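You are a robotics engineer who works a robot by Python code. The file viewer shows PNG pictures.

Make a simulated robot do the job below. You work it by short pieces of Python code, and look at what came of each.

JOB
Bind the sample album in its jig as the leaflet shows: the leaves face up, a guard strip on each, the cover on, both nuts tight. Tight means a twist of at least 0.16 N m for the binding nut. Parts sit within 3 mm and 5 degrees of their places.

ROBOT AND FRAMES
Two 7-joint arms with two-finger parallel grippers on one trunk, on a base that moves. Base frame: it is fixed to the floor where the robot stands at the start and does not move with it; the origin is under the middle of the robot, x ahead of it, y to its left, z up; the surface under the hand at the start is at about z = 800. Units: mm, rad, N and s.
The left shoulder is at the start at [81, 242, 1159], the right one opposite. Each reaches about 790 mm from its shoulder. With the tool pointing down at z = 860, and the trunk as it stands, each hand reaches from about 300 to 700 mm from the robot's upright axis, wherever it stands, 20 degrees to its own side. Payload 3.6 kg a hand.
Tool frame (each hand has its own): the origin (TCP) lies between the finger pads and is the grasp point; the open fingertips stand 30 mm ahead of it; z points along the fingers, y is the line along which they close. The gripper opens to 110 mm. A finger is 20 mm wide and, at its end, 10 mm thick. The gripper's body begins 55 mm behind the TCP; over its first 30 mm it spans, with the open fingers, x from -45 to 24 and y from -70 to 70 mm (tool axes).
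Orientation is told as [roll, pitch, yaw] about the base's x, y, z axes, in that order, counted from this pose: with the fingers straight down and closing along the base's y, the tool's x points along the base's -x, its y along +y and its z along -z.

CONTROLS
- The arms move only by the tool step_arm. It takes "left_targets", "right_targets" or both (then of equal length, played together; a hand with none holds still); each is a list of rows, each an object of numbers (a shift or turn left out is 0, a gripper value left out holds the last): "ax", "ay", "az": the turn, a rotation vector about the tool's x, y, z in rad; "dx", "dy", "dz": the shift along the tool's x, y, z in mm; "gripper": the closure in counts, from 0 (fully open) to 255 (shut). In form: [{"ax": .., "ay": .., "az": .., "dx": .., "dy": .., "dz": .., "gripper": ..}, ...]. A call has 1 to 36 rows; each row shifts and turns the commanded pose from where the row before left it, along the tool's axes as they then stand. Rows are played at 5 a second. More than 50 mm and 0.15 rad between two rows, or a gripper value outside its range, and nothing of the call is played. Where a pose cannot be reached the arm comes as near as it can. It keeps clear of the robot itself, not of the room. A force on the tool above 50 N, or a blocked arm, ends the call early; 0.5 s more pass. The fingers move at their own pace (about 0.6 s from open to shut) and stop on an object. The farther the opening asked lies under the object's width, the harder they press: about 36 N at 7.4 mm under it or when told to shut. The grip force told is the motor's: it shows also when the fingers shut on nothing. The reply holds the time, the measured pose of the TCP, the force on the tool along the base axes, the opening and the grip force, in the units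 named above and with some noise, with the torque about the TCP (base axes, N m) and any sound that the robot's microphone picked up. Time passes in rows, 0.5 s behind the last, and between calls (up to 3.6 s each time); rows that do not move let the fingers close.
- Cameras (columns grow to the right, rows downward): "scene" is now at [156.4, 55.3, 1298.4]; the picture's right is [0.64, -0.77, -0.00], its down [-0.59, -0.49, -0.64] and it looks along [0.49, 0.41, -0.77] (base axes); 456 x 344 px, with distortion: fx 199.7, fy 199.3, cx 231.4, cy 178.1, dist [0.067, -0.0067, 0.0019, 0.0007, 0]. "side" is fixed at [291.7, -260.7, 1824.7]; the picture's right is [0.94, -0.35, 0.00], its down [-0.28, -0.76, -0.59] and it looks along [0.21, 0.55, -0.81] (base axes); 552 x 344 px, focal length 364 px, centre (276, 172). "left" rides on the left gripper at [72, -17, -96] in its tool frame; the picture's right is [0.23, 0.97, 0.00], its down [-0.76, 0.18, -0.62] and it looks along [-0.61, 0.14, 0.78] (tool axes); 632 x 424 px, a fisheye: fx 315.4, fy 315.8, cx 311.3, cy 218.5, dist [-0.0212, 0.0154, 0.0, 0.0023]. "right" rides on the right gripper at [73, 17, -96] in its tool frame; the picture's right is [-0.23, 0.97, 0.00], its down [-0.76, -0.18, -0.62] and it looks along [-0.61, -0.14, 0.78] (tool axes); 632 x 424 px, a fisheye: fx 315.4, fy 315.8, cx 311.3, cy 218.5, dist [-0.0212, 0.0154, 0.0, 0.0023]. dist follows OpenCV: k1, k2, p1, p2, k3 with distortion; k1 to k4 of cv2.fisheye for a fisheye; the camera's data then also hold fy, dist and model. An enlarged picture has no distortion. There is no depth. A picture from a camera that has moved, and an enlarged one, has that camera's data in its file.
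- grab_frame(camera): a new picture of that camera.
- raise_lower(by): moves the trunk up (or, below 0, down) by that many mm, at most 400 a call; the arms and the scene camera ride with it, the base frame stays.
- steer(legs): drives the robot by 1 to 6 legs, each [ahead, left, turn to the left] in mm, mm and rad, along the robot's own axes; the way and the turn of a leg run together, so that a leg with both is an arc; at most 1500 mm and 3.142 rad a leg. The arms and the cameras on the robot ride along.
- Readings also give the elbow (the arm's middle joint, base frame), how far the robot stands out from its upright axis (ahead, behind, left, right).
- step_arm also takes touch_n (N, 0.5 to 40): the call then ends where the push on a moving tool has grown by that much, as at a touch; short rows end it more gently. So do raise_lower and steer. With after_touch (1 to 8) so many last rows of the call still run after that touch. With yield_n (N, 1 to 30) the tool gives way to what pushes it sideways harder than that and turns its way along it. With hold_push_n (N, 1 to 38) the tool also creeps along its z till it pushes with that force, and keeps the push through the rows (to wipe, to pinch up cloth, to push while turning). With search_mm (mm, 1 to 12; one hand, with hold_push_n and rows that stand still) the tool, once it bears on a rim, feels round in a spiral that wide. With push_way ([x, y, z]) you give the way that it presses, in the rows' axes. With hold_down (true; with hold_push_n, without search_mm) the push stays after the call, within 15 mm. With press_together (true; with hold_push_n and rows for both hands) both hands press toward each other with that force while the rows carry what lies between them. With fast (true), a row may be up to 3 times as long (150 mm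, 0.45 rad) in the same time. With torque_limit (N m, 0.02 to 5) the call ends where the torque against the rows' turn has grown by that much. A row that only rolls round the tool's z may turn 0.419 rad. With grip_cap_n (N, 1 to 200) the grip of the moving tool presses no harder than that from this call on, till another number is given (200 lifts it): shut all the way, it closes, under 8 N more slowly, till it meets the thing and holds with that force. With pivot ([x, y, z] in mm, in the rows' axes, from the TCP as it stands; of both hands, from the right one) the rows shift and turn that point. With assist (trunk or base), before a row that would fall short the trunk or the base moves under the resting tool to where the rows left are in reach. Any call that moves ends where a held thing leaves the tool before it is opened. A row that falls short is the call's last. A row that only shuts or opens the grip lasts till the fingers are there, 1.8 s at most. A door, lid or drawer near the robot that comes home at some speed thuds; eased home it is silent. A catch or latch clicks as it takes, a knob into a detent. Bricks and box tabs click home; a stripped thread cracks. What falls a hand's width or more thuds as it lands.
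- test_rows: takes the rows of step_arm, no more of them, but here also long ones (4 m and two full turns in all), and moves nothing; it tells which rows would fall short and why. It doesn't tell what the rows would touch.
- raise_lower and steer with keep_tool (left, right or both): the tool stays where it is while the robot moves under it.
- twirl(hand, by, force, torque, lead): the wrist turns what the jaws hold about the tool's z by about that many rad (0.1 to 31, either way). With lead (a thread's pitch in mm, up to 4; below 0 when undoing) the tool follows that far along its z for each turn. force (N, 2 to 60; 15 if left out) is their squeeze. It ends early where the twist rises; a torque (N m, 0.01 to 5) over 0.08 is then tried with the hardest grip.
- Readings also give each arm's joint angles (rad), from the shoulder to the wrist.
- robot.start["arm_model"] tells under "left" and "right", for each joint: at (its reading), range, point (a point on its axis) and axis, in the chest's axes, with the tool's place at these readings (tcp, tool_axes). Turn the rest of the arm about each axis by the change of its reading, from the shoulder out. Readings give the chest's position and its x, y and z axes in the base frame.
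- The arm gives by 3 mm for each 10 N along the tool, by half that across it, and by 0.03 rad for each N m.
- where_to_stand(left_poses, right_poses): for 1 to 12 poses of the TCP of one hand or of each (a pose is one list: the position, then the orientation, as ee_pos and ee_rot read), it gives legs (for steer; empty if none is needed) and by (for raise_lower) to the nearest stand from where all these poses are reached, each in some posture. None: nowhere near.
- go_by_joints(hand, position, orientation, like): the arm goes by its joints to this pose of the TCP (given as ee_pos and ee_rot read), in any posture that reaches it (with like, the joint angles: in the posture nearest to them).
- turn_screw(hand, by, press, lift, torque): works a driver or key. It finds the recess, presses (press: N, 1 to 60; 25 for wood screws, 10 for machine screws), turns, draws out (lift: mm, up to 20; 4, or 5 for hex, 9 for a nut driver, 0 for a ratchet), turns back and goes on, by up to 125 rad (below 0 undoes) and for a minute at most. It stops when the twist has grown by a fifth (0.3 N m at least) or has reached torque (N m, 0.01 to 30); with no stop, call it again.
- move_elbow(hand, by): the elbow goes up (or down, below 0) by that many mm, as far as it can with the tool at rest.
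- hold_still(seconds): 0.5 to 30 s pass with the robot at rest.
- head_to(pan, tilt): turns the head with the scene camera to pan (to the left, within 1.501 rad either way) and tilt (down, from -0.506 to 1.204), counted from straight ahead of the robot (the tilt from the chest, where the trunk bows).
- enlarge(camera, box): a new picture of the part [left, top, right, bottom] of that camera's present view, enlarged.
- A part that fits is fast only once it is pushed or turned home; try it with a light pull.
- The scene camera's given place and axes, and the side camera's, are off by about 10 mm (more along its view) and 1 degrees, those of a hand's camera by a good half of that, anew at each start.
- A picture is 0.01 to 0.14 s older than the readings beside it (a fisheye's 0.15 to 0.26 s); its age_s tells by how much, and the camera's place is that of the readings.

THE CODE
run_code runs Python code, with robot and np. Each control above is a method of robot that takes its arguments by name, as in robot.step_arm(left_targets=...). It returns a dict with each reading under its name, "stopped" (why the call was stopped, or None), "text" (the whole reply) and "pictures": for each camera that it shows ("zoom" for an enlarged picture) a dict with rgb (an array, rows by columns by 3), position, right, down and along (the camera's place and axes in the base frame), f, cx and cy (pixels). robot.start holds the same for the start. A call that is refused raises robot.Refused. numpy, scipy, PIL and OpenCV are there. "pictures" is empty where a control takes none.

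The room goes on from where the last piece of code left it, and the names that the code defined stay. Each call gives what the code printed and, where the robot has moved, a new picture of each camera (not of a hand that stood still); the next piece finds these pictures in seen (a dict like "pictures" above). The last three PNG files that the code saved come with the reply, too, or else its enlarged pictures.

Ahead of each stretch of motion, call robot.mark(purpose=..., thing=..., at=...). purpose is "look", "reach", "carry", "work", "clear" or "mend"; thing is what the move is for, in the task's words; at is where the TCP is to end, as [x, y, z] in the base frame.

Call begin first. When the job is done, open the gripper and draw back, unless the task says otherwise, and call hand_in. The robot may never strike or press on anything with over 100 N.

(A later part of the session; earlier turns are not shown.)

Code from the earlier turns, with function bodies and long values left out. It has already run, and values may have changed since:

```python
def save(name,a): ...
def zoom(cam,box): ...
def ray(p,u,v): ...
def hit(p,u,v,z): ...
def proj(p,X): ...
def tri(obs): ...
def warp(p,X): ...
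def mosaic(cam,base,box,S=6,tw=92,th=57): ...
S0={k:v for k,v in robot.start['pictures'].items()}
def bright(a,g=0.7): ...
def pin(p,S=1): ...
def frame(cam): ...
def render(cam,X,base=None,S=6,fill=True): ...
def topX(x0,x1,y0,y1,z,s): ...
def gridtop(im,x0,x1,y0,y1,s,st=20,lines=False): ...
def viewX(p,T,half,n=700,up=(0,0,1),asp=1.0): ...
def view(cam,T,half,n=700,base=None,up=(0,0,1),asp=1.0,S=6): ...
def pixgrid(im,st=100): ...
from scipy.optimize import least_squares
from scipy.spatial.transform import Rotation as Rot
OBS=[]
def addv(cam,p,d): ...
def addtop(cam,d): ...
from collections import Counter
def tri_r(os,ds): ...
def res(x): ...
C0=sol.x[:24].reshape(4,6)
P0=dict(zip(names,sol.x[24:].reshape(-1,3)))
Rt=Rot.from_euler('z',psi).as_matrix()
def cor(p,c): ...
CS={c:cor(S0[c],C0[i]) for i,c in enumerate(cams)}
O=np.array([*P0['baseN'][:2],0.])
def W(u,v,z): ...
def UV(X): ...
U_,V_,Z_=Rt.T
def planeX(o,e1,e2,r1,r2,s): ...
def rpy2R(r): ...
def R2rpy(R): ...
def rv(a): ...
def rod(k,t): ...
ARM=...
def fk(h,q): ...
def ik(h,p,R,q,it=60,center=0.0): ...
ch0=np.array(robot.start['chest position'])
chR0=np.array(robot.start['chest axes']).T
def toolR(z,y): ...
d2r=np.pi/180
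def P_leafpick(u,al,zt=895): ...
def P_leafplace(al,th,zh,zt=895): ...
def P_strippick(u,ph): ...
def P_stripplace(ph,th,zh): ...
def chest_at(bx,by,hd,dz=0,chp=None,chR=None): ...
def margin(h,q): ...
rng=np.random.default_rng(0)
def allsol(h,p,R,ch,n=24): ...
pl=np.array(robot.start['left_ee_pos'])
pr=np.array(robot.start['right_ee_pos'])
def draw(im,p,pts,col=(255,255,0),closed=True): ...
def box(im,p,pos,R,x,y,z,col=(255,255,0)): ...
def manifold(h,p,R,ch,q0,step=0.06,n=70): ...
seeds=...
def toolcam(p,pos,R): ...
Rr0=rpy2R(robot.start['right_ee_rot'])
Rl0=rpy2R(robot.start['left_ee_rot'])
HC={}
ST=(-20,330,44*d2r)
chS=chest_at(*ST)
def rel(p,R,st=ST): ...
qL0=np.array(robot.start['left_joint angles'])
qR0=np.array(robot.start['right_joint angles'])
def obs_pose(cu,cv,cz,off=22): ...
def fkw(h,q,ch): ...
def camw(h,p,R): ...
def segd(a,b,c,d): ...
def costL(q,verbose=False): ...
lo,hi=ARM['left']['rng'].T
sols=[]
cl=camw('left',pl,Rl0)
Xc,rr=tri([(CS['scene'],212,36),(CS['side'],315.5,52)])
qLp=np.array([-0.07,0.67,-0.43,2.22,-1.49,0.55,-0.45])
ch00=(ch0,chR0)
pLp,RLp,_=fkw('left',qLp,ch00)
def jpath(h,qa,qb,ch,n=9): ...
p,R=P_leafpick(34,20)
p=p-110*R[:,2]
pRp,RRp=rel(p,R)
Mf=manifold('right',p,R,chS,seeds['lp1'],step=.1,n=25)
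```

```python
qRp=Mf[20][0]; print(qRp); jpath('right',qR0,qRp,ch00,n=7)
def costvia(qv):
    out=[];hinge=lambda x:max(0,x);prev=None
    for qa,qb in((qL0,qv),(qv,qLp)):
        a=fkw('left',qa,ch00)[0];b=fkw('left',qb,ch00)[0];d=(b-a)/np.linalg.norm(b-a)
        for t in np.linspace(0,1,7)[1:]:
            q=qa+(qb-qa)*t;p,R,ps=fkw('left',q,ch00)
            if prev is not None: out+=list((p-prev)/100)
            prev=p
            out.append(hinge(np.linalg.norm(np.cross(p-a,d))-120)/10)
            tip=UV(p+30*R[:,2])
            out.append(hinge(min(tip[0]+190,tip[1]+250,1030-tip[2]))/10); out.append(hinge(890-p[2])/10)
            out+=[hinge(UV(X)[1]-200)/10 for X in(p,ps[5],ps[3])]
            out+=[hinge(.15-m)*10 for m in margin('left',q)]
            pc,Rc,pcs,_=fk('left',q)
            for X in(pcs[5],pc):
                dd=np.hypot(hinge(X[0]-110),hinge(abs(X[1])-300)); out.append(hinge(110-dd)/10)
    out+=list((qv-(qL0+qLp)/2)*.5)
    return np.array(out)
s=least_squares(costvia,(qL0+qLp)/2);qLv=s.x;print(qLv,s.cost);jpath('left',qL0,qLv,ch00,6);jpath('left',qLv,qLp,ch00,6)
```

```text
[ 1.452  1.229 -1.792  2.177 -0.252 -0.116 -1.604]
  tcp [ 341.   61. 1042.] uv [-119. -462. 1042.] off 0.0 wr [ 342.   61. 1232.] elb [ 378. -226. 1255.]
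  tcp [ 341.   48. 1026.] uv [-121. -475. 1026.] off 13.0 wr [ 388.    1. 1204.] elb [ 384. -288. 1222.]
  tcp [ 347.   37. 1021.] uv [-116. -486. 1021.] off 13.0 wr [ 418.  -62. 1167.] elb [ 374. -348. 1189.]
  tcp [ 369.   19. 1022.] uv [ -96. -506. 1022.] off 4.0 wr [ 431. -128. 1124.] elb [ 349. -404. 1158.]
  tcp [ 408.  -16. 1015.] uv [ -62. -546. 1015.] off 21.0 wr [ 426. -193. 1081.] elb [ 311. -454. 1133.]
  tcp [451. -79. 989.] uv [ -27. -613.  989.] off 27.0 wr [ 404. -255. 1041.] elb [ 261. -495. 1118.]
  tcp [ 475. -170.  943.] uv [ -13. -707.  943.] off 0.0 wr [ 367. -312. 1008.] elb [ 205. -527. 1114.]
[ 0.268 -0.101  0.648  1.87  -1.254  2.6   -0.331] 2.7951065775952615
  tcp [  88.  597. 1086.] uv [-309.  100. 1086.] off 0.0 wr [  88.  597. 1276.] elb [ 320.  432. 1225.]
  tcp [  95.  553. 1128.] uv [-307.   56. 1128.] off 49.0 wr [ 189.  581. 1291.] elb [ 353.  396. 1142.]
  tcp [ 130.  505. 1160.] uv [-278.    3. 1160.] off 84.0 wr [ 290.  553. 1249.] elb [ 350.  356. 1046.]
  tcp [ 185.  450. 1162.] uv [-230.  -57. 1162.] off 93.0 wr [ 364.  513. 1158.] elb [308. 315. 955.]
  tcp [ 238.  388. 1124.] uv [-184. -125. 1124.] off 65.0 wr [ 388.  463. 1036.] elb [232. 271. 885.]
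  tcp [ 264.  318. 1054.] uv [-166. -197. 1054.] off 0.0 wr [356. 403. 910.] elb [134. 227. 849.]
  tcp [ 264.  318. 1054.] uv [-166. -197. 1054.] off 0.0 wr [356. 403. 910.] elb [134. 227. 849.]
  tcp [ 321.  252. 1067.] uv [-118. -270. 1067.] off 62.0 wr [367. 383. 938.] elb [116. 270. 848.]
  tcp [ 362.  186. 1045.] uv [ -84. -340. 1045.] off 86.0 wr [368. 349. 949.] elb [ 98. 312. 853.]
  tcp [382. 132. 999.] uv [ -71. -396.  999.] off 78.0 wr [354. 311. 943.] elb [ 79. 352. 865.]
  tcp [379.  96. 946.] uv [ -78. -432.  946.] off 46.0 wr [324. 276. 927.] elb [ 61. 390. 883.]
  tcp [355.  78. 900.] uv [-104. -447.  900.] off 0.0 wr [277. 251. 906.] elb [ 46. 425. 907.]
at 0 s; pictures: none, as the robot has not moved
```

```python
def costvia2(qv):
    out=list(costvia(qv));hinge=lambda x:max(0,x)
    out.append(hinge(.4-qv[1])*20)
    for qa,qb in((qL0,qv),(qv,qLp)):
        for t in np.linspace(0,1,7)[1:]:
            p,R,ps=fkw('left',qa+(qb-qa)*t,ch00);w=UV(ps[5]);out.append(hinge(min(w[0]+170,w[1]+200,1040-w[2]))/10)
    return np.array(out)
best=None
for i in range(5):
    s=least_squares(costvia2,(qL0+qLp)/2+(rng.uniform(-.6,.6,7) if i else 0),max_nfev=40);print(s.x,s.cost)
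    if best is None or s.cost<best.cost: best=s
qLv=best.x;jpath('left',qL0,qLv,ch00,6);jpath('left',qLv,qLp,ch00,6)
```

```text
[ 0.669  0.399  0.656  1.893 -1.009  2.64  -0.33 ] 3.2966702926382245
[ 0.671  0.399  0.656  1.89  -1.079  2.718 -0.328] 3.2545576030482306
[ 0.507  0.398  0.165  1.921 -0.847  2.714 -0.329] 3.1038628727017104
[ 0.514  0.399  0.358  1.99  -0.419  2.164 -0.332] 3.3810545189115424
[ 0.867  0.597  0.915  1.913 -1.643  2.738 -0.325] 4.657906391385668
  tcp [  88.  597. 1086.] uv [-309.  100. 1086.] off 0.0 wr [  88.  597. 1276.] elb [ 320.  432. 1225.]
  tcp [  74.  567. 1151.] uv [-326.   72. 1151.] off 67.0 wr [ 155.  574. 1323.] elb [ 338.  421. 1158.]
  tcp [ 104.  527. 1205.] uv [-301.   29. 1205.] off 109.0 wr [ 248.  540. 1328.] elb [ 336.  409. 1085.]
  tcp [ 162.  478. 1226.] uv [-249.  -27. 1226.] off 112.0 wr [ 342.  495. 1283.] elb [ 312.  395. 1013.]
  tcp [ 224.  422. 1203.] uv [-194.  -90. 1203.] off 73.0 wr [ 412.  442. 1191.] elb [267. 381. 948.]
  tcp [ 262.  361. 1142.] uv [-163. -154. 1142.] off 0.0 wr [ 436.  382. 1068.] elb [202. 367. 898.]
  tcp [ 262.  361. 1142.] uv [-163. -154. 1142.] off 0.0 wr [ 436.  382. 1068.] elb [202. 367. 898.]
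  tcp [ 284.  258. 1127.] uv [-153. -260. 1127.] off 56.0 wr [ 421.  352. 1034.] elb [170. 379. 891.]
  tcp [ 315.  172. 1079.] uv [-132. -348. 1079.] off 75.0 wr [398. 323. 998.] elb [138. 391. 889.]
  tcp [ 341.  114. 1012.] uv [-113. -409. 1012.] off 63.0 wr [366. 296. 963.] elb [107. 403. 891.]
  tcp [355.  85. 947.] uv [-103. -440.  947.] off 33.0 wr [325. 272. 931.] elb [ 76. 414. 897.]
  tcp [355.  78. 900.] uv [-104. -447.  900.] off 0.0 wr [277. 251. 906.] elb [ 46. 425. 907.]
at 0 s; pictures: none, as the robot has not moved
```

```python
qLv=np.array([0.514,0.399,0.358,1.99,-0.419,2.164,-0.332]);jpath('left',qL0,qLv,ch00,5);jpath('left',qLv,qLp,ch00,5)
fl=lambda a:[float(x) for x in a]
LOG=[]
def show(r,hands=('right',)):
    global last
    last=r;LOG.append({k:v for k,v in r.items() if k not in('pictures','text')})
    s='t=%.1f stopped=%s'%(r['t'],r['stopped'])
    for h in hands:
        s+='\n %s uv %s rpy %s F %s T %s gap %.1f grip %.1f\n   q %s elb %s'%(h,UV(r[h+'_ee_pos']).round(1),np.array(r[h+'_ee_rot']),(np.array(r[h+'_ft_force'])@Rt).round(1),(np.array(r[h+'_torque'])@Rt).round(2),r[h+'_finger_gap'],r[h+'_finger_force'],np.array(r[h+'_joint angles']).round(2),UV(r[h+'_elbow']).round())
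    extra=[k for k in r if k not in robot.start]
    if extra: s+='\n extra '+str({k:r[k] for k in extra})
    print(s)
def pose(r,h='right'): return np.array(r[h+'_ee_pos']),rpy2R(r[h+'_ee_rot'])
robot.mark(purpose='reach',thing='red leaf',at=fl(pRp))
r=robot.go_by_joints(hand='right',position=fl(pRp),orientation=fl(R2rpy(RRp)),like=fl(qRp));print(r['text']);show(r)
```

```text
tcp [  88.  597. 1086.] uv [-309.  100. 1086.] off 0.0 wr [  88.  597. 1276.] elb [ 320.  432. 1225.]
  tcp [  63.  565. 1158.] uv [-337.   71. 1158.] off 74.0 wr [ 167.  570. 1317.] elb [ 339.  419. 1139.]
  tcp [  98.  519. 1223.] uv [-308.   22. 1223.] off 106.0 wr [ 270.  532. 1303.] elb [ 325.  404. 1049.]
  tcp [ 173.  460. 1241.] uv [-240.  -46. 1241.] off 81.0 wr [ 361.  483. 1226.] elb [278. 389. 965.]
  tcp [ 245.  388. 1198.] uv [-177. -126. 1198.] off 0.0 wr [ 404.  425. 1100.] elb [202. 372. 900.]
  tcp [ 245.  388. 1198.] uv [-177. -126. 1198.] off 0.0 wr [ 404.  425. 1100.] elb [202. 372. 900.]
  tcp [ 313.  264. 1182.] uv [-124. -257. 1182.] off 84.0 wr [ 401.  377. 1056.] elb [163. 386. 892.]
  tcp [ 365.  165. 1098.] uv [ -83. -361. 1098.] off 102.0 wr [ 381.  329. 1004.] elb [123. 399. 891.]
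  tcp [379. 105. 989.] uv [ -77. -423.  989.] off 63.0 wr [339. 287. 951.] elb [ 84. 412. 896.]
  tcp [355.  78. 900.] uv [-104. -447.  900.] off 0.0 wr [277. 251. 906.] elb [ 46. 425. 907.]
t: 2.6
left_ee_pos: [89.6, 598.6, 1085.7]
left_ee_rot: [0.001, 0.001, 0.001]
left_ft_force: [-0.2, 0.6, 0.3]
left_torque: [-0.01, 0.05, -0.01]
left_finger_gap: 109.9
left_finger_force: 0.0
left_joint angles: [1.967, 0.567, 1.194, 1.997, 0.559, 2.128, -0.211]
left_elbow: [318.5, 432.9, 1225.6]
right_ee_pos: [476.6, -170.9, 941.7]
right_ee_rot: [0.009, 1.225, -2.214]
right_ft_force: [-0.1, -0.6, -0.6]
right_torque: [0.03, -0.04, 0.01]
right_finger_gap: 110.4
right_finger_force: 0.1
right_joint angles: [1.431, 1.23, -1.777, 2.171, -0.304, -0.112, -1.566]
right_elbow: [205.0, -525.7, 1113.7]
trunk travel left (down, up): [-275.0, 488.0]
robot x, y, heading: [0.4, 2.9, -0.002]
stands out: [547.0, 270.0, 668.0, 594.0]
chest position: [62.5, -0.5, 1162.5]
chest axes: [[0.9855, 0.0, -0.1698], [0.0, 1.0, 0.0], [0.1698, 0.0, 0.9855]]
head pan, tilt: [0.691, 0.88]
t=2.6 stopped=None
 right uv [ -11.6 -707.8  941.7] rpy [ 0.009  1.225 -2.214] F [-0.2 -0.6 -0.6] T [ 0.03 -0.04  0.01] gap 110.4 grip 0.1
   q [ 1.43  1.23 -1.78  2.17 -0.3  -0.11 -1.57] elb [ -323. -1029.  1114.]
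at 3 s; pictures: scene, right, side
```

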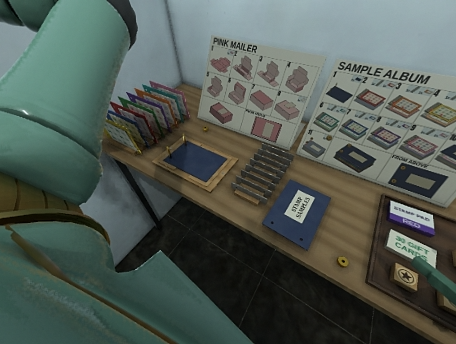

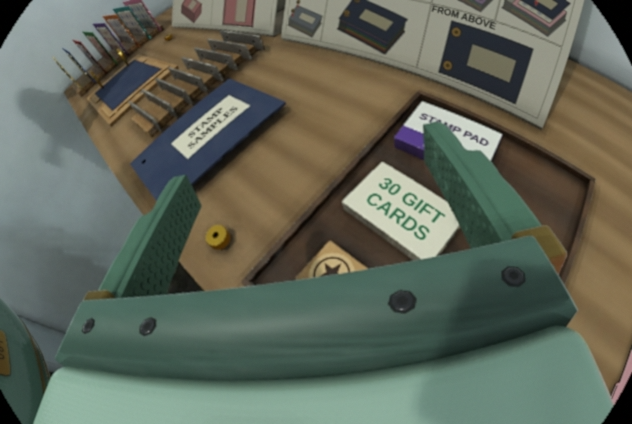

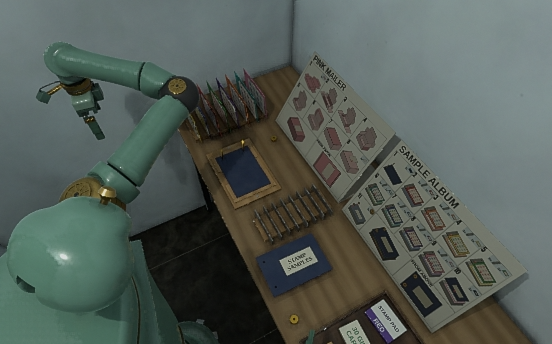

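```python
def handcam(h,r=None):
    r=r or last; f=frame(h); p,R=pose(r,h); q=camw(h,p,R); q['rgb']=f['rgb']; return q
cR1=handcam('right'); R1pose=pose(last)
w1=view('right',W(20,-470,805),115,n=620,base=cR1,asp=2.3)
w2=view('right',W(70,-130,820),135,n=620,base=cR1,asp=2.3)
save('a.png',bright(np.vstack([w1['rgb'],w2['rgb']])))
cS1=cor(frame('scene'),C0[1]); cD=cor(frame('side'),C0[0])
w3=view('scene',W(70,-400,810),165,n=900,base=cS1,asp=1.5);save('b.png',bright(w3['rgb']))
w4=view('side',W(60,-410,810),190,n=900,base=cD,asp=1.3);save('c.png',bright(w4['rgb']))
```

```text
at 3 s; pictures: a.png, b.png, c.png
```

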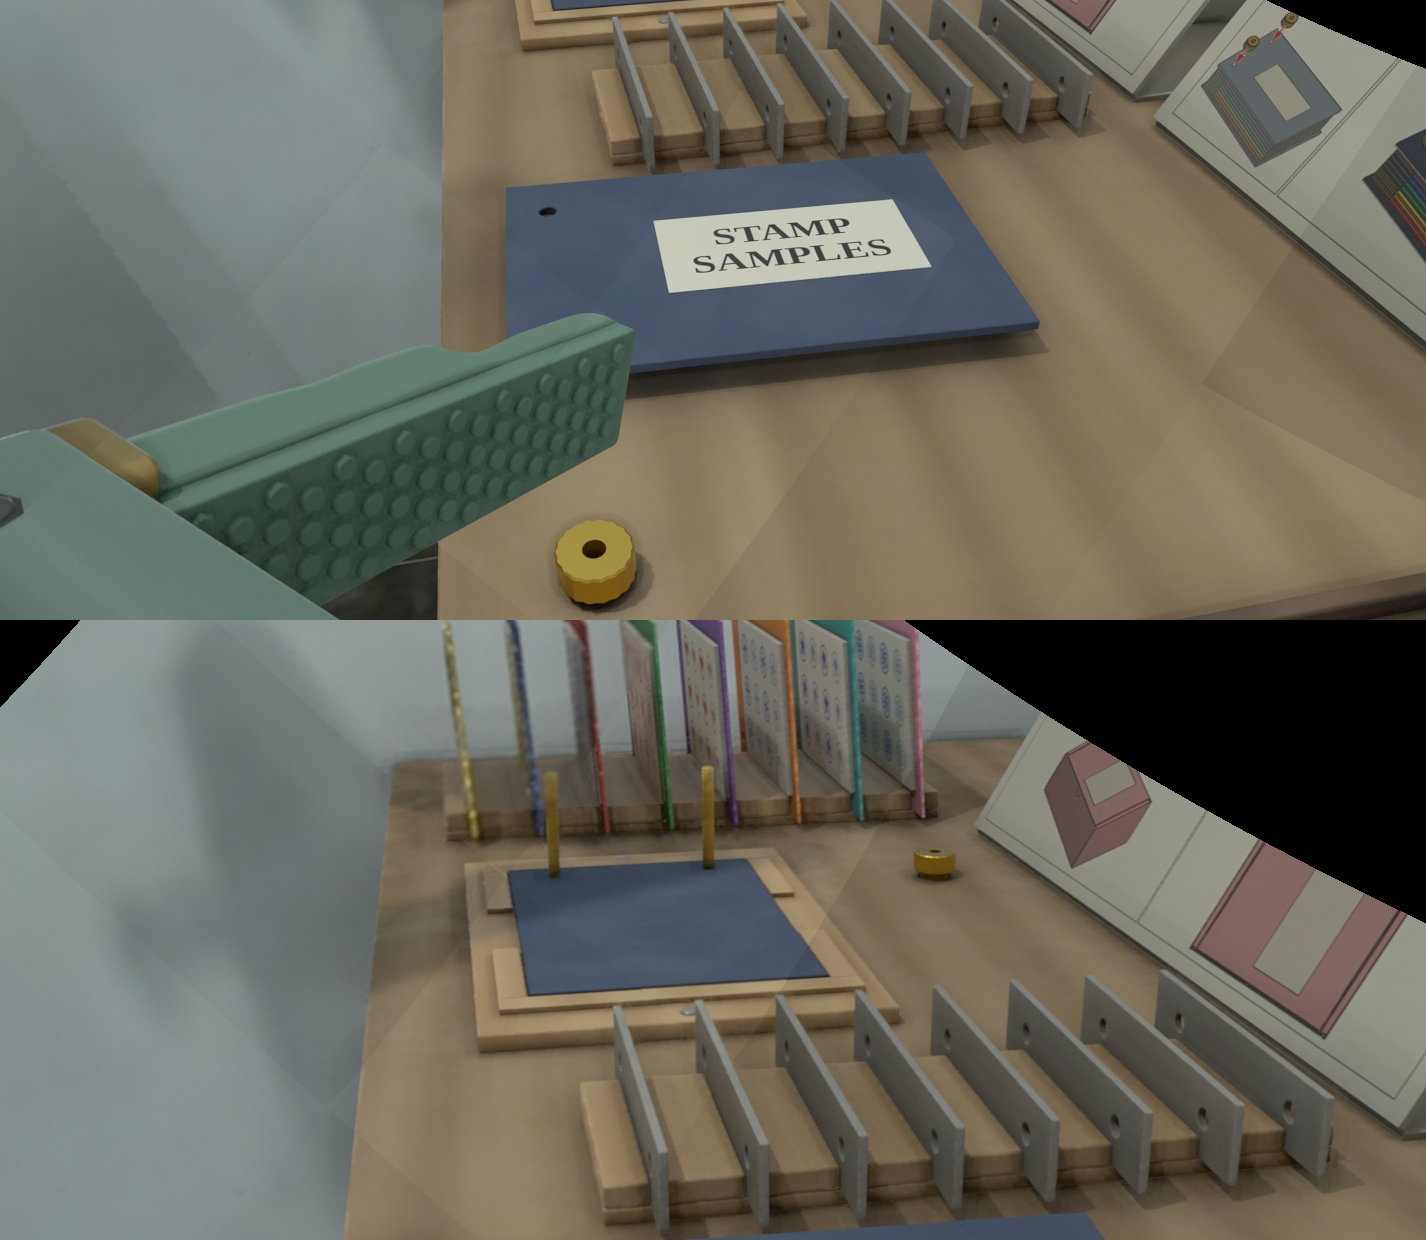

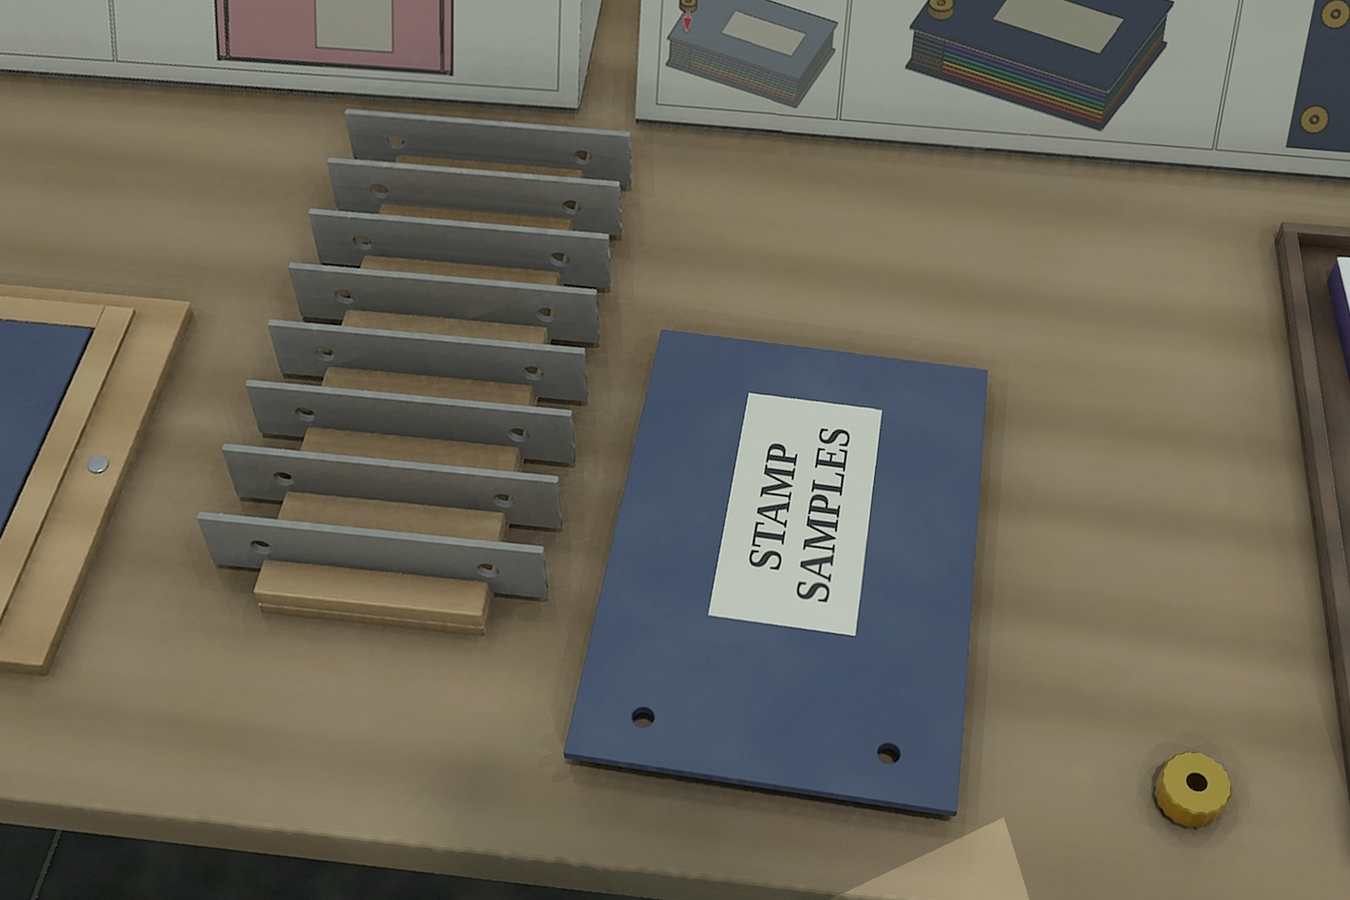

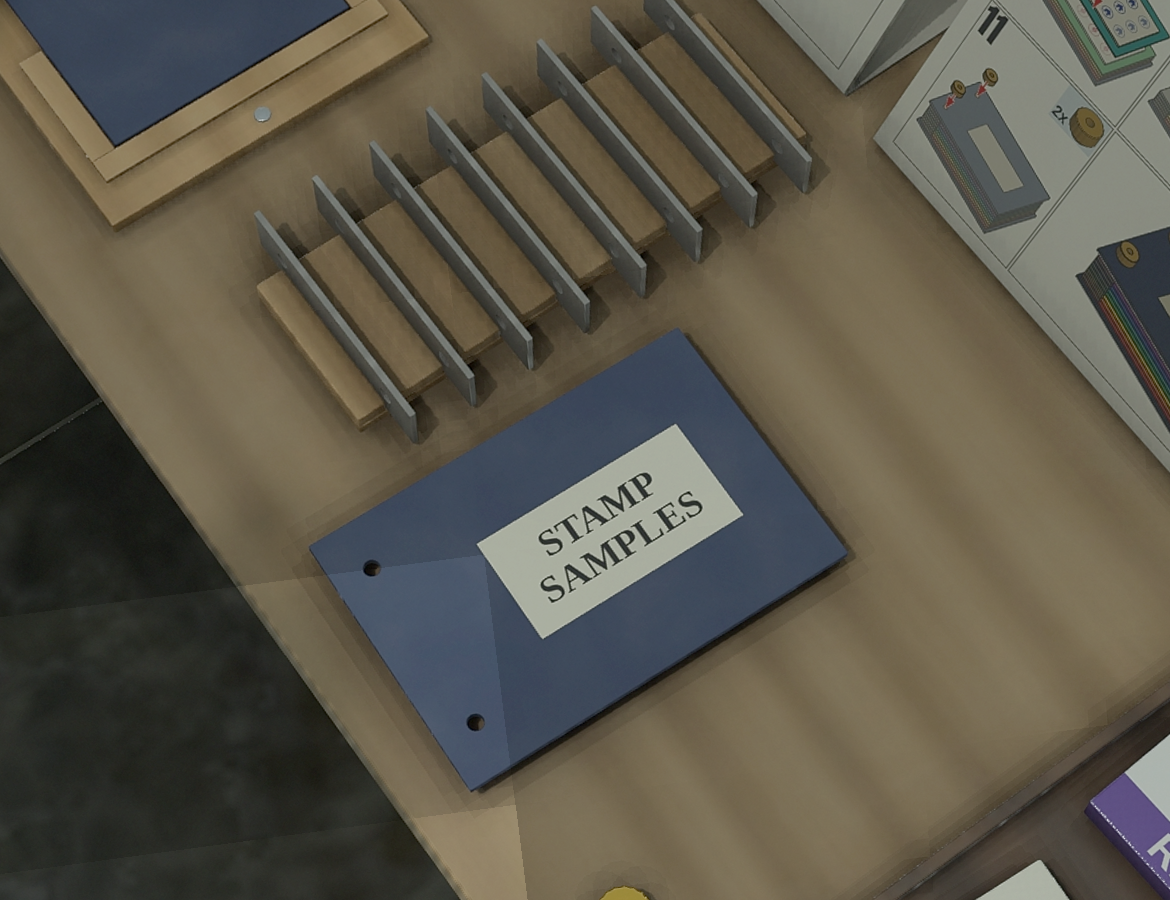

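```python
def cf(p,d): return np.array([d@p['right'],d@p['down'],d@p['along']])
VIEWS={'side':dict(kind='fix',grp='side',cam=S0['side']),'scene0':dict(kind='fix',grp='scene0',cam=S0['scene']),
 'r0':dict(kind='hand',h='right',pose=(pr,Rr0)),'l0':dict(kind='hand',h='left',pose=(pl,Rl0)),'r1':dict(kind='hand',h='right',pose=R1pose),'scene1':dict(kind='fix',grp='scene1',cam=frame('scene'))}
OB=[]
for c,n,r_ in OBS:
    if n in('s4R','s5R','s6R','s7R','s2R','s3R','s8R','s7H2') : continue
    OB.append(({'side':'side','scene':'scene0','right':'r0','left':'l0'}[c],n,cf(S0[c],r_)))
def addo(vn,basecam,v,d,dy=0,dx=0):
    for n,(a,b) in d.items(): OB.append((vn,n,cf(basecam,ray(v,a-dx,b-dy))))
addo('r1',cR1,w1,dict(cNL=(506,188),cFL=(928,153),cFR=(1039,322),cH1=(547,211.5),lNL=(653,221),lNR=(669,293),lFR=(931,266.5),lFL=(892,199.5),nutB=(594,549),lf2=(1155,122)))
addo('r1',cR1,w2,dict(tipN=(551.5,772),tipF=(707.5,767),baseN=(554,875),baseF=(708.5,866),bcNL=(508,871),bcFL=(747,859),bcFR=(828,976),bcNR=(528,993),scrR=(689,1011),nutA=(935,852),lf=(977,828),jNL=(465,864),jNR=(478,1042),jFR=(897,1012),
   s1T=(613,1008),s2T=(695,1003),s3T=(776,997),s4T=(856,992),s5T=(933,987),s6T=(1010,982),s7T=(1085,977),s8T=(1158,972),s1R=(656,1157),s2R=(757,1146),s3R=(856,1137),s4R=(953,1131),s5R=(1049,1122),s6R=(1143,1115),s7R=(1235,1106),s8R=(1325,1098)),dy=620)
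addo('scene1',cS1,w3,dict(cNL=(565,753),cNR=(958,809),cFL=(662,331),cFR=(988,370),cH1=(643,717),cH2=(889,753),lNL=(708,615),lNR=(856,636),lFR=(882,410),lFL=(748,392),nutB=(1197,782),scrR=(98,464),bcFR=(94,327),jFR=(191,302),jNR=(45,665),lf2=(636,120),
   s1T=(198,517),s2T=(222,448),s3T=(246,384),s4T=(268,323),s5T=(288,266),s6T=(308,212),s7T=(327,161),s8T=(345,113),s1R=(544,552),s2R=(559,481),s3R=(573,414),s4R=(585,351),s5R=(597,292),s6R=(609,237),s7R=(620,185),s8R=(630,135),s1H=(260,547),s1H2=(488,570)))
addo('side',cD,w4,dict(cNL=(309,548),cNR=(472,787),cH1=(372,568),cH2=(476,722),lNL=(477,544),lNR=(542,638),bcNR=(116,146),jNR=(114,226),lf2=(874,139),s1T=(255,214),s1R=(411,415),s2R=(470,379),s3R=(528,343),s4R=(585,304),s5R=(641,269),s6R=(697,234),s7R=(752,199),s8R=(806,164)))
HC0={h:dict(HC[h]) for h in HC}
def camof(vn,par):
    v=VIEWS[vn]
    if v['kind']=='fix': return cor({k:x for k,x in v['cam'].items() if k!='rgb'},par[v['grp']])
    hc=cor({k:x for k,x in HC0[v['h']].items() if k!='rgb'},par[v['h']]);p,R=v['pose'];e=par[vn];p=p+e[:3];R=rv(e[3:])@R
    q=dict(hc);q['position']=p+R@hc['position']
    for k in('right','down','along'): q[k]=R@hc[k]
    return q
PRI={'side':(8,.014),'right':(.8,.005),'left':(.8,.005)}
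PAR={};PT=dict(P0)
def BA(verbose=True):
    global PAR,PT
    keys=['right','left']+sorted({v['grp'] if v['kind']=='fix' else n for n,v in VIEWS.items()})
    cnt=Counter(n for v,n,r in set((v,n,0) for v,n,r in OB));nm=[n for n in cnt if cnt[n]>1]
    par0={k:PAR.get(k,np.zeros(6)) for k in keys};cm={v:camof(v,par0) for v in VIEWS}
    M=lambda c:np.stack([c['right'],c['down'],c['along']],1)
    X0=np.array([tri_r([cm[v]['position'] for v,m,r in OB if m==n],[M(cm[v])@r for v,m,r in OB if m==n]) for n in nm])
    byv={v:([nm.index(n) for vv,n,r in OB if vv==v and n in nm],np.array([r for vv,n,r in OB if vv==v and n in nm])) for v in VIEWS}
    def rs(x):
        par=dict(zip(keys,x[:6*len(keys)].reshape(-1,6)));Xs=x[6*len(keys):].reshape(-1,3);P=dict(zip(nm,Xs));out=[]
        for v,(ix,rr) in byv.items():
            if not len(ix): continue
            c=camof(v,par);out+=list((np.cross(rr@M(c).T,Xs[ix]-c['position'])/.4).ravel())
        for k in keys:
            sp,sr=PRI.get(k,(8,.014) if k.startswith('scene') else (.4,.0015));out+=list(par[k][:3]/sp)+list(par[k][3:]/sr)
        for h in('right','left'):   # the fingertips stay where the finger fit put them
            c=cor({k:x for k,x in HC0[h].items() if k!='rgb'},par[h]);T=np.array([0,0,30.]);out+=list((M(c).T@(T-c['position'])-M(HC0[h]).T@(T-HC0[h]['position']))/.5)
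        def same(ns,s=0.3):
            z=np.array([P[n][2] for n in ns if n in P]); return list((z-z.mean())/s)
        out+=same(['bcNL','bcFL','bcFR','bcNR','baseN','baseF'])+same(['cH1','cH2','cNL','cNR','cFL','cFR','lNL','lNR','lFL','lFR'])+same(['nutA','nutB'])+same(['jNL','jFR','jNR'])+same([k+'T' for k in 'ybrgvotp'])+same(['s%d%s'%(i,e) for i in range(1,9) for e in 'TR'])+same(['tipN','tipF'])
        out+=list((P['tipN']-P['baseN'])[:2]/.3)+list((P['tipF']-P['baseF'])[:2]/.3)
        return np.array(out)
    s=least_squares(rs,np.r_[np.concatenate([par0[k] for k in keys]),X0.ravel()],loss='soft_l1',x_scale='jac',max_nfev=40)
    PAR=dict(zip(keys,s.x[:6*len(keys)].reshape(-1,6)));PT=dict(zip(nm,s.x[6*len(keys):].reshape(-1,3)))
    print('rms',np.sqrt(np.mean(s.fun**2)))
    for k in keys: print(k,PAR[k][:3].round(1),PAR[k][3:].round(4))
    for h in HC: HC[h]=cor(HC0[h],PAR[h])
    if verbose: print('; '.join('%s %s'%(n,UV(PT[n]).round(1)) for n in nm))
BA()
```

```text
rms 0.7083583568882859
right [0.1 0.7 0.1] [ 0.004 -0.001  0.001]
left [-0.2 -0.4 -0.1] [-0.002  0.002 -0.003]
l0 [ 0.1 -0.   0. ] [0. 0. 0.]
r0 [ 0.1  0.3 -0.3] [ 0.001 -0.001  0.   ]
r1 [-0.2 -0.2  0.3] [0.001 0.    0.002]
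scene0 [-4.  -0.7  3.2] [ 0.011 -0.    -0.015]
scene1 [-4.  -0.3  3. ] [ 0.011 -0.001 -0.016]
side [ 1.7  3.8 -2.9] [-0.005 -0.005 -0.013]
jNR [ -37.7 -195.4  803.8]; yB [-31.1 110.5 803.4]; s2T [  41.1 -241.   831.6]; s1H2 [-153.3 -394.8 1067.1]; lFL [ 104.2 -421.4  813.5]; s6T [ 160.8 -241.   831.5]; vT [112.7 110.  923.3]; s7R [ 189.8 -361.   831.8]; lFR [ 101.8 -471.5  813.5]; nutB [ -38.  -578.2  811.2]; oB [159.7 111.4 802.9]; cNL [ -53.3 -377.3  813.1]; s7T [ 190.8 -240.9  831.5]; bcFR [ 109.6 -164.   809.2]; lf [261.9  90.6 801.1]; pB [236.4 111.8 801.9]; bcFL [110.   22.2 809.1]; cFL [ 132.3 -385.5  813.3]; s6R [ 159.9 -360.9  831.6]; yT [-38.8 109.1 923.3]; rL [ 36.5 286.  922.9]; cFR [ 126.5 -510.2  813.3]; s1T [  10.9 -241.3  831.6]; s3R [  70.1 -361.1  831.7]; s5R [ 130.1 -360.6  831.7]; s4T [ 101.1 -241.1  831.5]; lNL [   3.9 -417.4  813.6]; baseF [ 87.    5.9 809.5]; r3 [-27.8 -98.8 806.4]; scrR [  46.7 -186.5  806.4]; s1H [  11.6 -259.7  816.1]; s8T [ 220.4 -241.   831.5]; r1 [-18.2 -40.7 808.6]; baseN [  6.9   5.9 809.7]; tipF [ 86.9   5.9 863.4]; lNR [   1.9 -467.3  813.5]; nutA [210.7   9.5 811.2]; s5T [ 130.9 -240.9  831.5]; cH2 [ -40.9 -480.5  813.4]; cNR [ -58.2 -502.3  813.5]; bcNL [-16.1  22.5 809.1]; cH1 [ -37.4 -400.5  813.4]; jFR [ 131.7 -194.6  803.9]; bcNR [ -16.4 -163.6  809.4]; scrL [ 46.6  46.  806.1]; bT [ -0.7 111.  923.3]; jNL [-37.6  54.5 804. ]; r2 [121.8 -40.2 807.7]; rB [ 45.5 111.7 803.8]; gB [ 82.7 110.7 804.4]; s2R [  40.4 -360.9  831.6]; s3T [  71.  -241.1  831.6]; vB [121.8 112.2 803.1]; yH1 [-34.5 274.2 825.6]; tB [198.  111.2 802.9]; oT [150.9 110.5 923.4]; tT [188.2 109.1 923.4]; lf2 [ 265.9 -356.1  800.4]; s1R [  10.6 -360.7  831.5]; tipN [  7.    5.9 863.6]; s4R [ 100.4 -360.5  831.6]; s8R [ 219.7 -360.8  831.8]; bB [  7.2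 110.6 804.1]; pT [226.8 110.1 923.3]; rT [ 36.5 109.9 923.3]; gT [ 74.8 110.4 923.3]
at 3 s; pictures: none, as the robot has not moved
```

```python
pv,Rv,_=fkw('left',qLv,ch00)
robot.mark(purpose='clear',thing='left arm, away from the wall',at=fl(pLp))
r=robot.go_by_joints(hand='left',position=fl(pv),orientation=fl(R2rpy(Rv)),like=fl(qLv));show(r,('left',))
if r['stopped'] is None and np.abs(np.array(r['left_joint angles'])-qLv).max()<0.3:
    r=robot.go_by_joints(hand='left',position=fl(pLp),orientation=fl(R2rpy(RLp)),like=fl(qLp));show(r,('left','right'));print(r['stands out'],r['robot x, y, heading'])
```

```text
Traceback (most recent call last):
  File "code26", line 4, in <module>
    r=robot.go_by_joints(hand='left',position=fl(pv),orientation=fl(R2rpy(Rv)),like=fl(qLv));show(r,('left',))
Refused: it found no way there; nothing moved
at 3 s; pictures: scene, side
```

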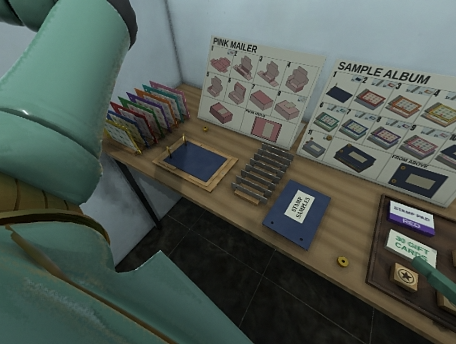

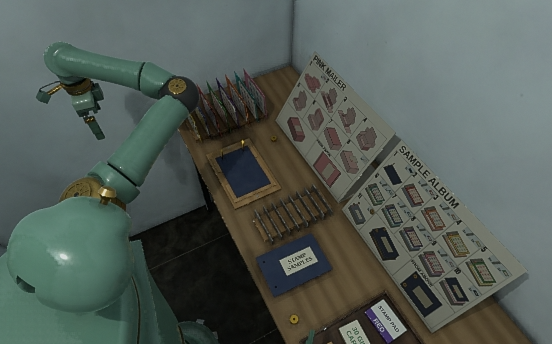

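```python
OB=[o for o in OB if o[1]!='s1H2']
def setframe():
    global O,Rt,U_,V_,Z_
    a=PT['bcNL']-PT['bcNR']+PT['bcFL']-PT['bcFR']; b=PT['bcFL']-PT['bcNL']+PT['bcFR']-PT['bcNR']
    psi=np.arctan2(-a[0]+b[1],a[1]+b[0]);Rt=Rot.from_euler('z',psi).as_matrix();U_,V_,Z_=Rt.T
    O=(PT['baseN']+PT['tipN'])/2*[1,1,0];print('psi',np.degrees(psi),O)
setframe()
for qLv in ([0.6,0.45,0.3,2.0,-0.45,1.7,-0.33],[0.75,0.55,0.3,2.05,-0.47,1.4,-0.33]):
    qLv=np.array(qLv);jpath('left',qL0,qLv,ch00,5);jpath('left',qLv,qLp,ch00,5)
    pv,Rv,_=fkw('left',qLv,ch00)
    try:
        r=robot.go_by_joints(hand='left',position=fl(pv),orientation=fl(R2rpy(Rv)),like=fl(qLv));show(r,('left',));break
    except robot.Refused as e: print('refused',e)
```

```text
psi 6.5265399097873855 [412.379 540.12    0.   ]
  tcp [  88.  597. 1086.] uv [-316.   94. 1086.] off 0.0 wr [  88.  597. 1276.] elb [ 320.  432. 1225.]
  tcp [  43.  558. 1173.] uv [-365.   60. 1173.] off 96.0 wr [ 161.  568. 1323.] elb [ 337.  422. 1146.]
  tcp [  80.  501. 1267.] uv [-334.   -2. 1267.] off 143.0 wr [ 261.  528. 1318.] elb [ 326.  410. 1061.]
  tcp [ 182.  425. 1307.] uv [-242.  -88. 1307.] off 111.0 wr [ 356.  476. 1252.] elb [287. 398. 982.]
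  tcp [ 294.  335. 1261.] uv [-141. -190. 1261.] off 0.0 wr [ 410.  417. 1135.] elb [221. 385. 917.]
  tcp [ 294.  335. 1261.] uv [-141. -190. 1261.] off 0.0 wr [ 410.  417. 1135.] elb [221. 385. 917.]
  tcp [ 364.  234. 1204.] uv [ -83. -298. 1204.] off 74.0 wr [ 408.  370. 1078.] elb [179. 395. 903.]
  tcp [ 402.  157. 1102.] uv [ -53. -379. 1102.] off 92.0 wr [ 386.  326. 1016.] elb [135. 405. 897.]
  tcp [398. 107. 991.] uv [ -64. -428.  991.] off 62.0 wr [342. 285. 955.] elb [ 90. 415. 898.]
  tcp [355.  78. 900.] uv [-110. -453.  900.] off 0.0 wr [277. 251. 906.] elb [ 46. 425. 907.]
refused it found no way there; nothing moved
  tcp [  88.  597. 1086.] uv [-316.   94. 1086.] off 0.0 wr [  88.  597. 1276.] elb [ 320.  432. 1225.]
  tcp [  24.  550. 1179.] uv [-385.   54. 1179.] off 110.0 wr [ 144.  567. 1326.] elb [ 332.  428. 1156.]
  tcp [  51.  483. 1292.] uv [-366.  -15. 1292.] off 163.0 wr [ 230.  527. 1337.] elb [ 325.  423. 1083.]
  tcp [ 159.  401. 1356.] uv [-267. -109. 1356.] off 125.0 wr [ 322.  478. 1296.] elb [ 296.  418. 1014.]
  tcp [ 296.  310. 1326.] uv [-142. -215. 1326.] off 0.0 wr [ 390.  424. 1206.] elb [247. 412. 954.]
  tcp [ 296.  310. 1326.] uv [-142. -215. 1326.] off 0.0 wr [ 390.  424. 1206.] elb [247. 412. 954.]
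  tcp [ 381.  228. 1247.] uv [ -66. -307. 1247.] off 80.0 wr [ 404.  376. 1131.] elb [202. 415. 927.]
  tcp [ 423.  162. 1129.] uv [ -32. -377. 1129.] off 103.0 wr [ 391.  331. 1048.] elb [153. 418. 910.]
  tcp [ 412.  113. 1004.] uv [ -49. -424. 1004.] off 73.0 wr [348. 288. 969.] elb [100. 422. 903.]
  tcp [355.  78. 900.] uv [-110. -453.  900.] off 0.0 wr [277. 251. 906.] elb [ 46. 425. 907.]
refused it found no way there; nothing moved
at 3 s; pictures: scene, side
```

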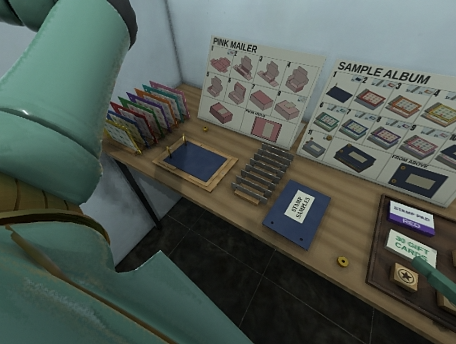

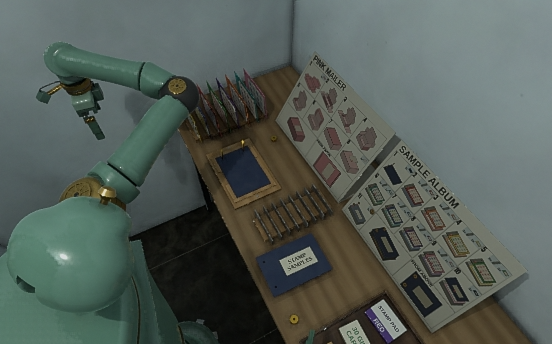

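```python
def rows_from(p0,R0_,poses,grip=None):
    rows=[];p,R=p0,R0_
    for i,(pn,Rn) in enumerate(poses):
        d=R.T@(pn-p);a=Rot.from_matrix(R.T@Rn).as_rotvec()
        row=dict(dx=float(d[0]),dy=float(d[1]),dz=float(d[2]),ax=float(a[0]),ay=float(a[1]),az=float(a[2]))
        if grip is not None and grip[i] is not None: row['gripper']=float(grip[i])
        rows.append(row);p,R=pn,Rn
    return rows
pLc,RLc=pose(last,'left')
for qv in ([0.514,0.399,0.358,1.99,-0.419,2.164,-0.332],[0.6,0.45,0.3,2.0,-0.45,1.7,-0.33]):
    qv=np.array(qv)
    ps_=[fkw('left',qL0+(qv-qL0)*t,ch00)[:2] for t in np.linspace(0,1,17)[1:]]+[fkw('left',qv+(qLp-qv)*t,ch00)[:2] for t in np.linspace(0,1,17)[1:]]
    print(robot.test_rows(left_targets=rows_from(pLc,RLc,ps_))['text'])
print(robot.test_rows(left_targets=rows_from(pLc,RLc,[(pLp,RLp)]))['text'])
print(np.linalg.norm(Rot.from_matrix(RLc.T@RLp).as_rotvec()))
```

```text
every row is in reach
every row is in reach
left hand would fall short: row 1 (row 1: joint 3, 6 at its end (1 is at the shoulder); short by 108.0 mm and 0.541 rad; another posture of the arm reaches the last pose; with assist the robot looks for a place from which the rows are in reach)
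3.0336600389291166
at 3 s; pictures: scene, side
```

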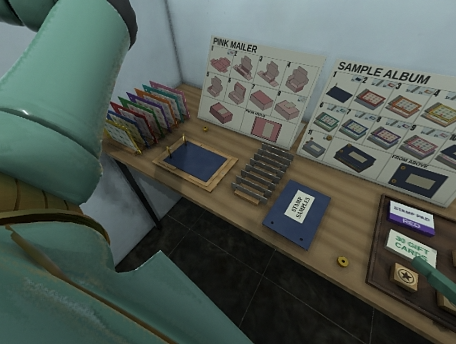

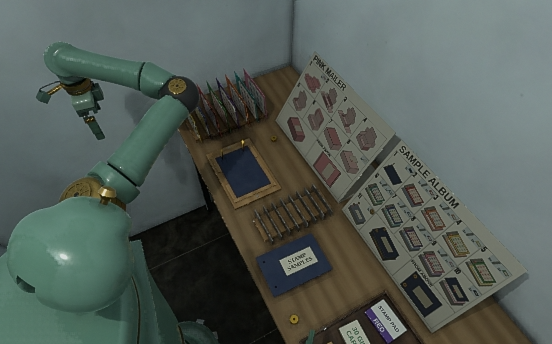

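```python
def simq(h,q,poses,ch,center=0.0):
    c,cR=ch;out=[]
    for p,R in poses:
        q,e,ps=ik(h,cR.T@(p-c),cR.T@R,q,it=12 if center else 20,center=center);out.append((q.copy(),e,ps@cR.T+c))
    return out
from scipy.interpolate import CubicSpline,PchipInterpolator
from scipy.spatial.transform import RotationSpline
def path(way,vmax=42,wmax=0.135,ease=(True,True),dense=400):
    """smooth path through way poses, sampled in rows"""
    P=np.array([w[0] for w in way]);Rs=Rot.from_matrix(np.array([w[1] for w in way]))
    d=np.maximum(np.linalg.norm(np.diff(P,axis=0),axis=1)/vmax,(Rs[:-1].inv()*Rs[1:]).magnitude()/wmax);s=np.r_[0,np.cumsum(np.maximum(d,1e-3))]
    ss=np.linspace(0,s[-1],dense)
    Pu=PchipInterpolator(s,P@Rt)(ss)@Rt.T if len(way)>2 else P[0]+(P[1]-P[0])*(ss/s[-1])[:,None]
    qs=Rs.as_quat()
    for i in range(1,len(qs)):
        if qs[i]@qs[i-1]<0: qs[i]*=-1
    Rd=Rot.from_quat(PchipInterpolator(s,qs)(ss))
    dl=np.maximum(np.linalg.norm(np.diff(Pu,axis=0),axis=1)/vmax,(Rd[:-1].inv()*Rd[1:]).magnitude()/wmax);L=np.r_[0,np.cumsum(dl)]
    n=1
    while True:
        w=np.ones(n)
        for i,f in enumerate((.3,.65)):
            if i<n and ease[0]: w[i]=min(w[i],f)
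            if i<n and ease[1]: w[n-1-i]=min(w[n-1-i],f)
        if w.sum()>=L[-1]: break
        n+=1
    t=np.cumsum(w)/w.sum()*L[-1];st=np.interp(t,L,ss)
    Pq=np.stack([np.interp(st,ss,Pu[:,k]) for k in range(3)],1);Rq=Rot.from_quat(PchipInterpolator(s,qs)(np.clip(st,0,s[-1]))).as_matrix()
    return list(zip(Pq,Rq))
qv=np.array([0.6,0.45,0.3,2.0,-0.45,1.7,-0.33]);pv,Rv,_=fkw('left',qv,ch00)
for name,pm in (('arc',pv),('low',np.array([270,350,1080.])),('mid',np.array([280,350,1160.]))):
    ps_=path([(pLc,RLc),(pm,Rv),(pLp,RLp)]);print(name,len(ps_),robot.test_rows(left_targets=rows_from(pLc,RLc,ps_))['text'])
    for cen in(0,0.05):
        for q,e,ps in simq('left',qL0,ps_,ch00,cen)[4::5]: print('  ',cen,q.round(2),round(e,3),'elb',ps[3].round(),'wr',ps[5].round())
```

```text
arc 32 every row is in reach
   0 [ 1.73  0.34  1.03  1.91  0.27  2.12 -0.  ] 0.0 elb [ 366.  370. 1169.] wr [ 223.  574. 1315.]
   0 [ 1.46  0.19  0.91  1.79 -0.13  2.09  0.14] 0.0 elb [ 376.  322. 1092.] wr [ 352.  540. 1282.]
   0 [ 1.17  0.08  0.82  1.8  -0.5   1.99  0.18] 0.0 elb [ 351.  287. 1007.] wr [ 413.  493. 1201.]
   0 [ 0.82 -0.03  0.63  2.02 -0.93  1.8   0.19] 0.0 elb [289. 248. 924.] wr [ 408.  411. 1131.]
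   0 [ 0.29  0.01  0.43  2.18 -1.51  1.98 -0.32] 0.0 elb [145. 256. 852.] wr [ 355.  361. 1020.]
   0 [-0.14 -0.05  0.16  2.24 -2.08  1.67 -0.7 ] 0.0 elb [ 12. 229. 852.] wr [289. 276. 923.]
   0.05 [1.79 0.31 1.07 1.91 0.28 2.02 0.1 ] 0.0 elb [ 369.  360. 1187.] wr [ 223.  574. 1315.]
   0.05 [ 1.55  0.13  0.99  1.79 -0.15  2.    0.29] 0.0 elb [ 385.  305. 1116.] wr [ 352.  540. 1282.]
   0.05 [ 1.23  0.02  0.89  1.8  -0.56  1.97  0.28] 0.0 elb [ 362.  271. 1022.] wr [ 413.  493. 1201.]
   0.05 [ 0.81 -0.01  0.61  2.02 -0.91  1.78  0.17] 0.0 elb [285. 254. 921.] wr [ 408.  411. 1131.]
   0.05 [ 0.23  0.17  0.33  2.18 -1.33  1.78 -0.36] 0.0 elb [125. 304. 854.] wr [ 355.  361. 1020.]
   0.05 [-0.16  0.24 -0.01  2.24 -1.79  1.26 -0.57] 0.0 elb [  9. 316. 862.] wr [289. 276. 923.]
low 32 every row is in reach
   0 [1.55 0.34 1.18 2.   0.46 2.07 0.03] 0.0 elb [ 363.  371. 1116.] wr [ 213.  579. 1250.]
   0 [1.19 0.11 1.14 1.9  0.13 2.08 0.3 ] 0.0 elb [ 349.  302. 1008.] wr [ 332.  550. 1157.]
   0 [ 0.99 -0.1   1.19  1.79 -0.45  2.25  0.43] 0.0 elb [318. 238. 953.] wr [ 386.  507. 1037.]
   0 [ 0.72 -0.29  1.06  1.83 -1.5   2.84 -0.22] 0.001 elb [252. 176. 904.] wr [385. 428. 952.]
   0 [ 0.18 -0.14  0.56  1.95 -1.99  2.64 -0.97] 0.0 elb [110. 213. 847.] wr [344. 372. 910.]
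   0 [-0.07 -0.37  0.38  2.19 -2.47  2.17 -1.05] 0.0 elb [ 36. 139. 865.] wr [287. 277. 905.]
   0.05 [1.63 0.31 1.21 2.   0.48 1.96 0.13] 0.0 elb [ 369.  363. 1137.] wr [ 213.  579. 1250.]
   0.05 [1.31 0.07 1.23 1.9  0.13 1.94 0.47] 0.0 elb [ 366.  289. 1036.] wr [ 332.  550. 1157.]
   0.05 [ 1.1  -0.13  1.3   1.79 -0.48  2.19  0.59] 0.0 elb [336. 228. 977.] wr [ 386.  507. 1037.]
   0.05 [ 0.72 -0.29  1.07  1.83 -1.51  2.84 -0.22] 0.004 elb [252. 175. 904.] wr [385. 428. 952.]
   0.05 [ 0.1   0.03  0.42  1.95 -1.68  2.32 -0.87] 0.0 elb [ 84. 262. 845.] wr [344. 372. 910.]
   0.05 [-0.17  0.04  0.1   2.19 -1.97  1.54 -0.73] 0.0 elb [  3. 257. 855.] wr [287. 277. 905.]
mid 32 every row is in reach
   0 [1.63 0.35 1.12 1.96 0.38 2.09 0.02] 0.0 elb [ 364.  373. 1138.] wr [ 217.  579. 1278.]
   0 [1.3  0.16 1.04 1.86 0.03 2.08 0.22] 0.0 elb [ 362.  316. 1042.] wr [ 340.  550. 1211.]
   0 [ 1.04 -0.01  1.02  1.81 -0.47  2.14  0.31] 0.0 elb [330. 262. 969.] wr [ 397.  507. 1108.]
   0 [ 0.79 -0.23  0.94  1.95 -1.17  2.31  0.14] 0.0 elb [274. 192. 917.] wr [ 395.  428. 1032.]
   0 [ 0.28 -0.17  0.6   2.07 -1.87  2.49 -0.66] 0.0 elb [139. 204. 852.] wr [349. 372. 960.]
   0 [-0.09 -0.3   0.33  2.21 -2.37  2.06 -0.95] 0.0 elb [ 30. 157. 860.] wr [288. 277. 913.]
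   0.05 [1.7  0.32 1.15 1.96 0.4  1.98 0.12] 0.0 elb [ 369.  364. 1158.] wr [ 217.  579. 1278.]
   0.05 [1.41 0.1  1.13 1.86 0.02 1.96 0.39] 0.0 elb [ 375.  300. 1069.] wr [ 340.  550. 1211.]
   0.05 [ 1.14 -0.06  1.12  1.81 -0.51  2.09  0.45] 0.0 elb [346. 247. 991.] wr [ 397.  507. 1108.]
   0.05 [ 0.77 -0.21  0.91  1.95 -1.15  2.29  0.12] 0.0 elb [269. 197. 911.] wr [ 395.  428. 1032.]
   0.05 [ 0.17  0.02  0.44  2.07 -1.57  2.17 -0.61] 0.0 elb [107. 260. 846.] wr [349. 372. 960.]
   0.05 [-0.17  0.09  0.08  2.21 -1.93  1.48 -0.67] 0.0 elb [  4. 271. 855.] wr [288. 277. 913.]
at 3 s; pictures: scene, side
```

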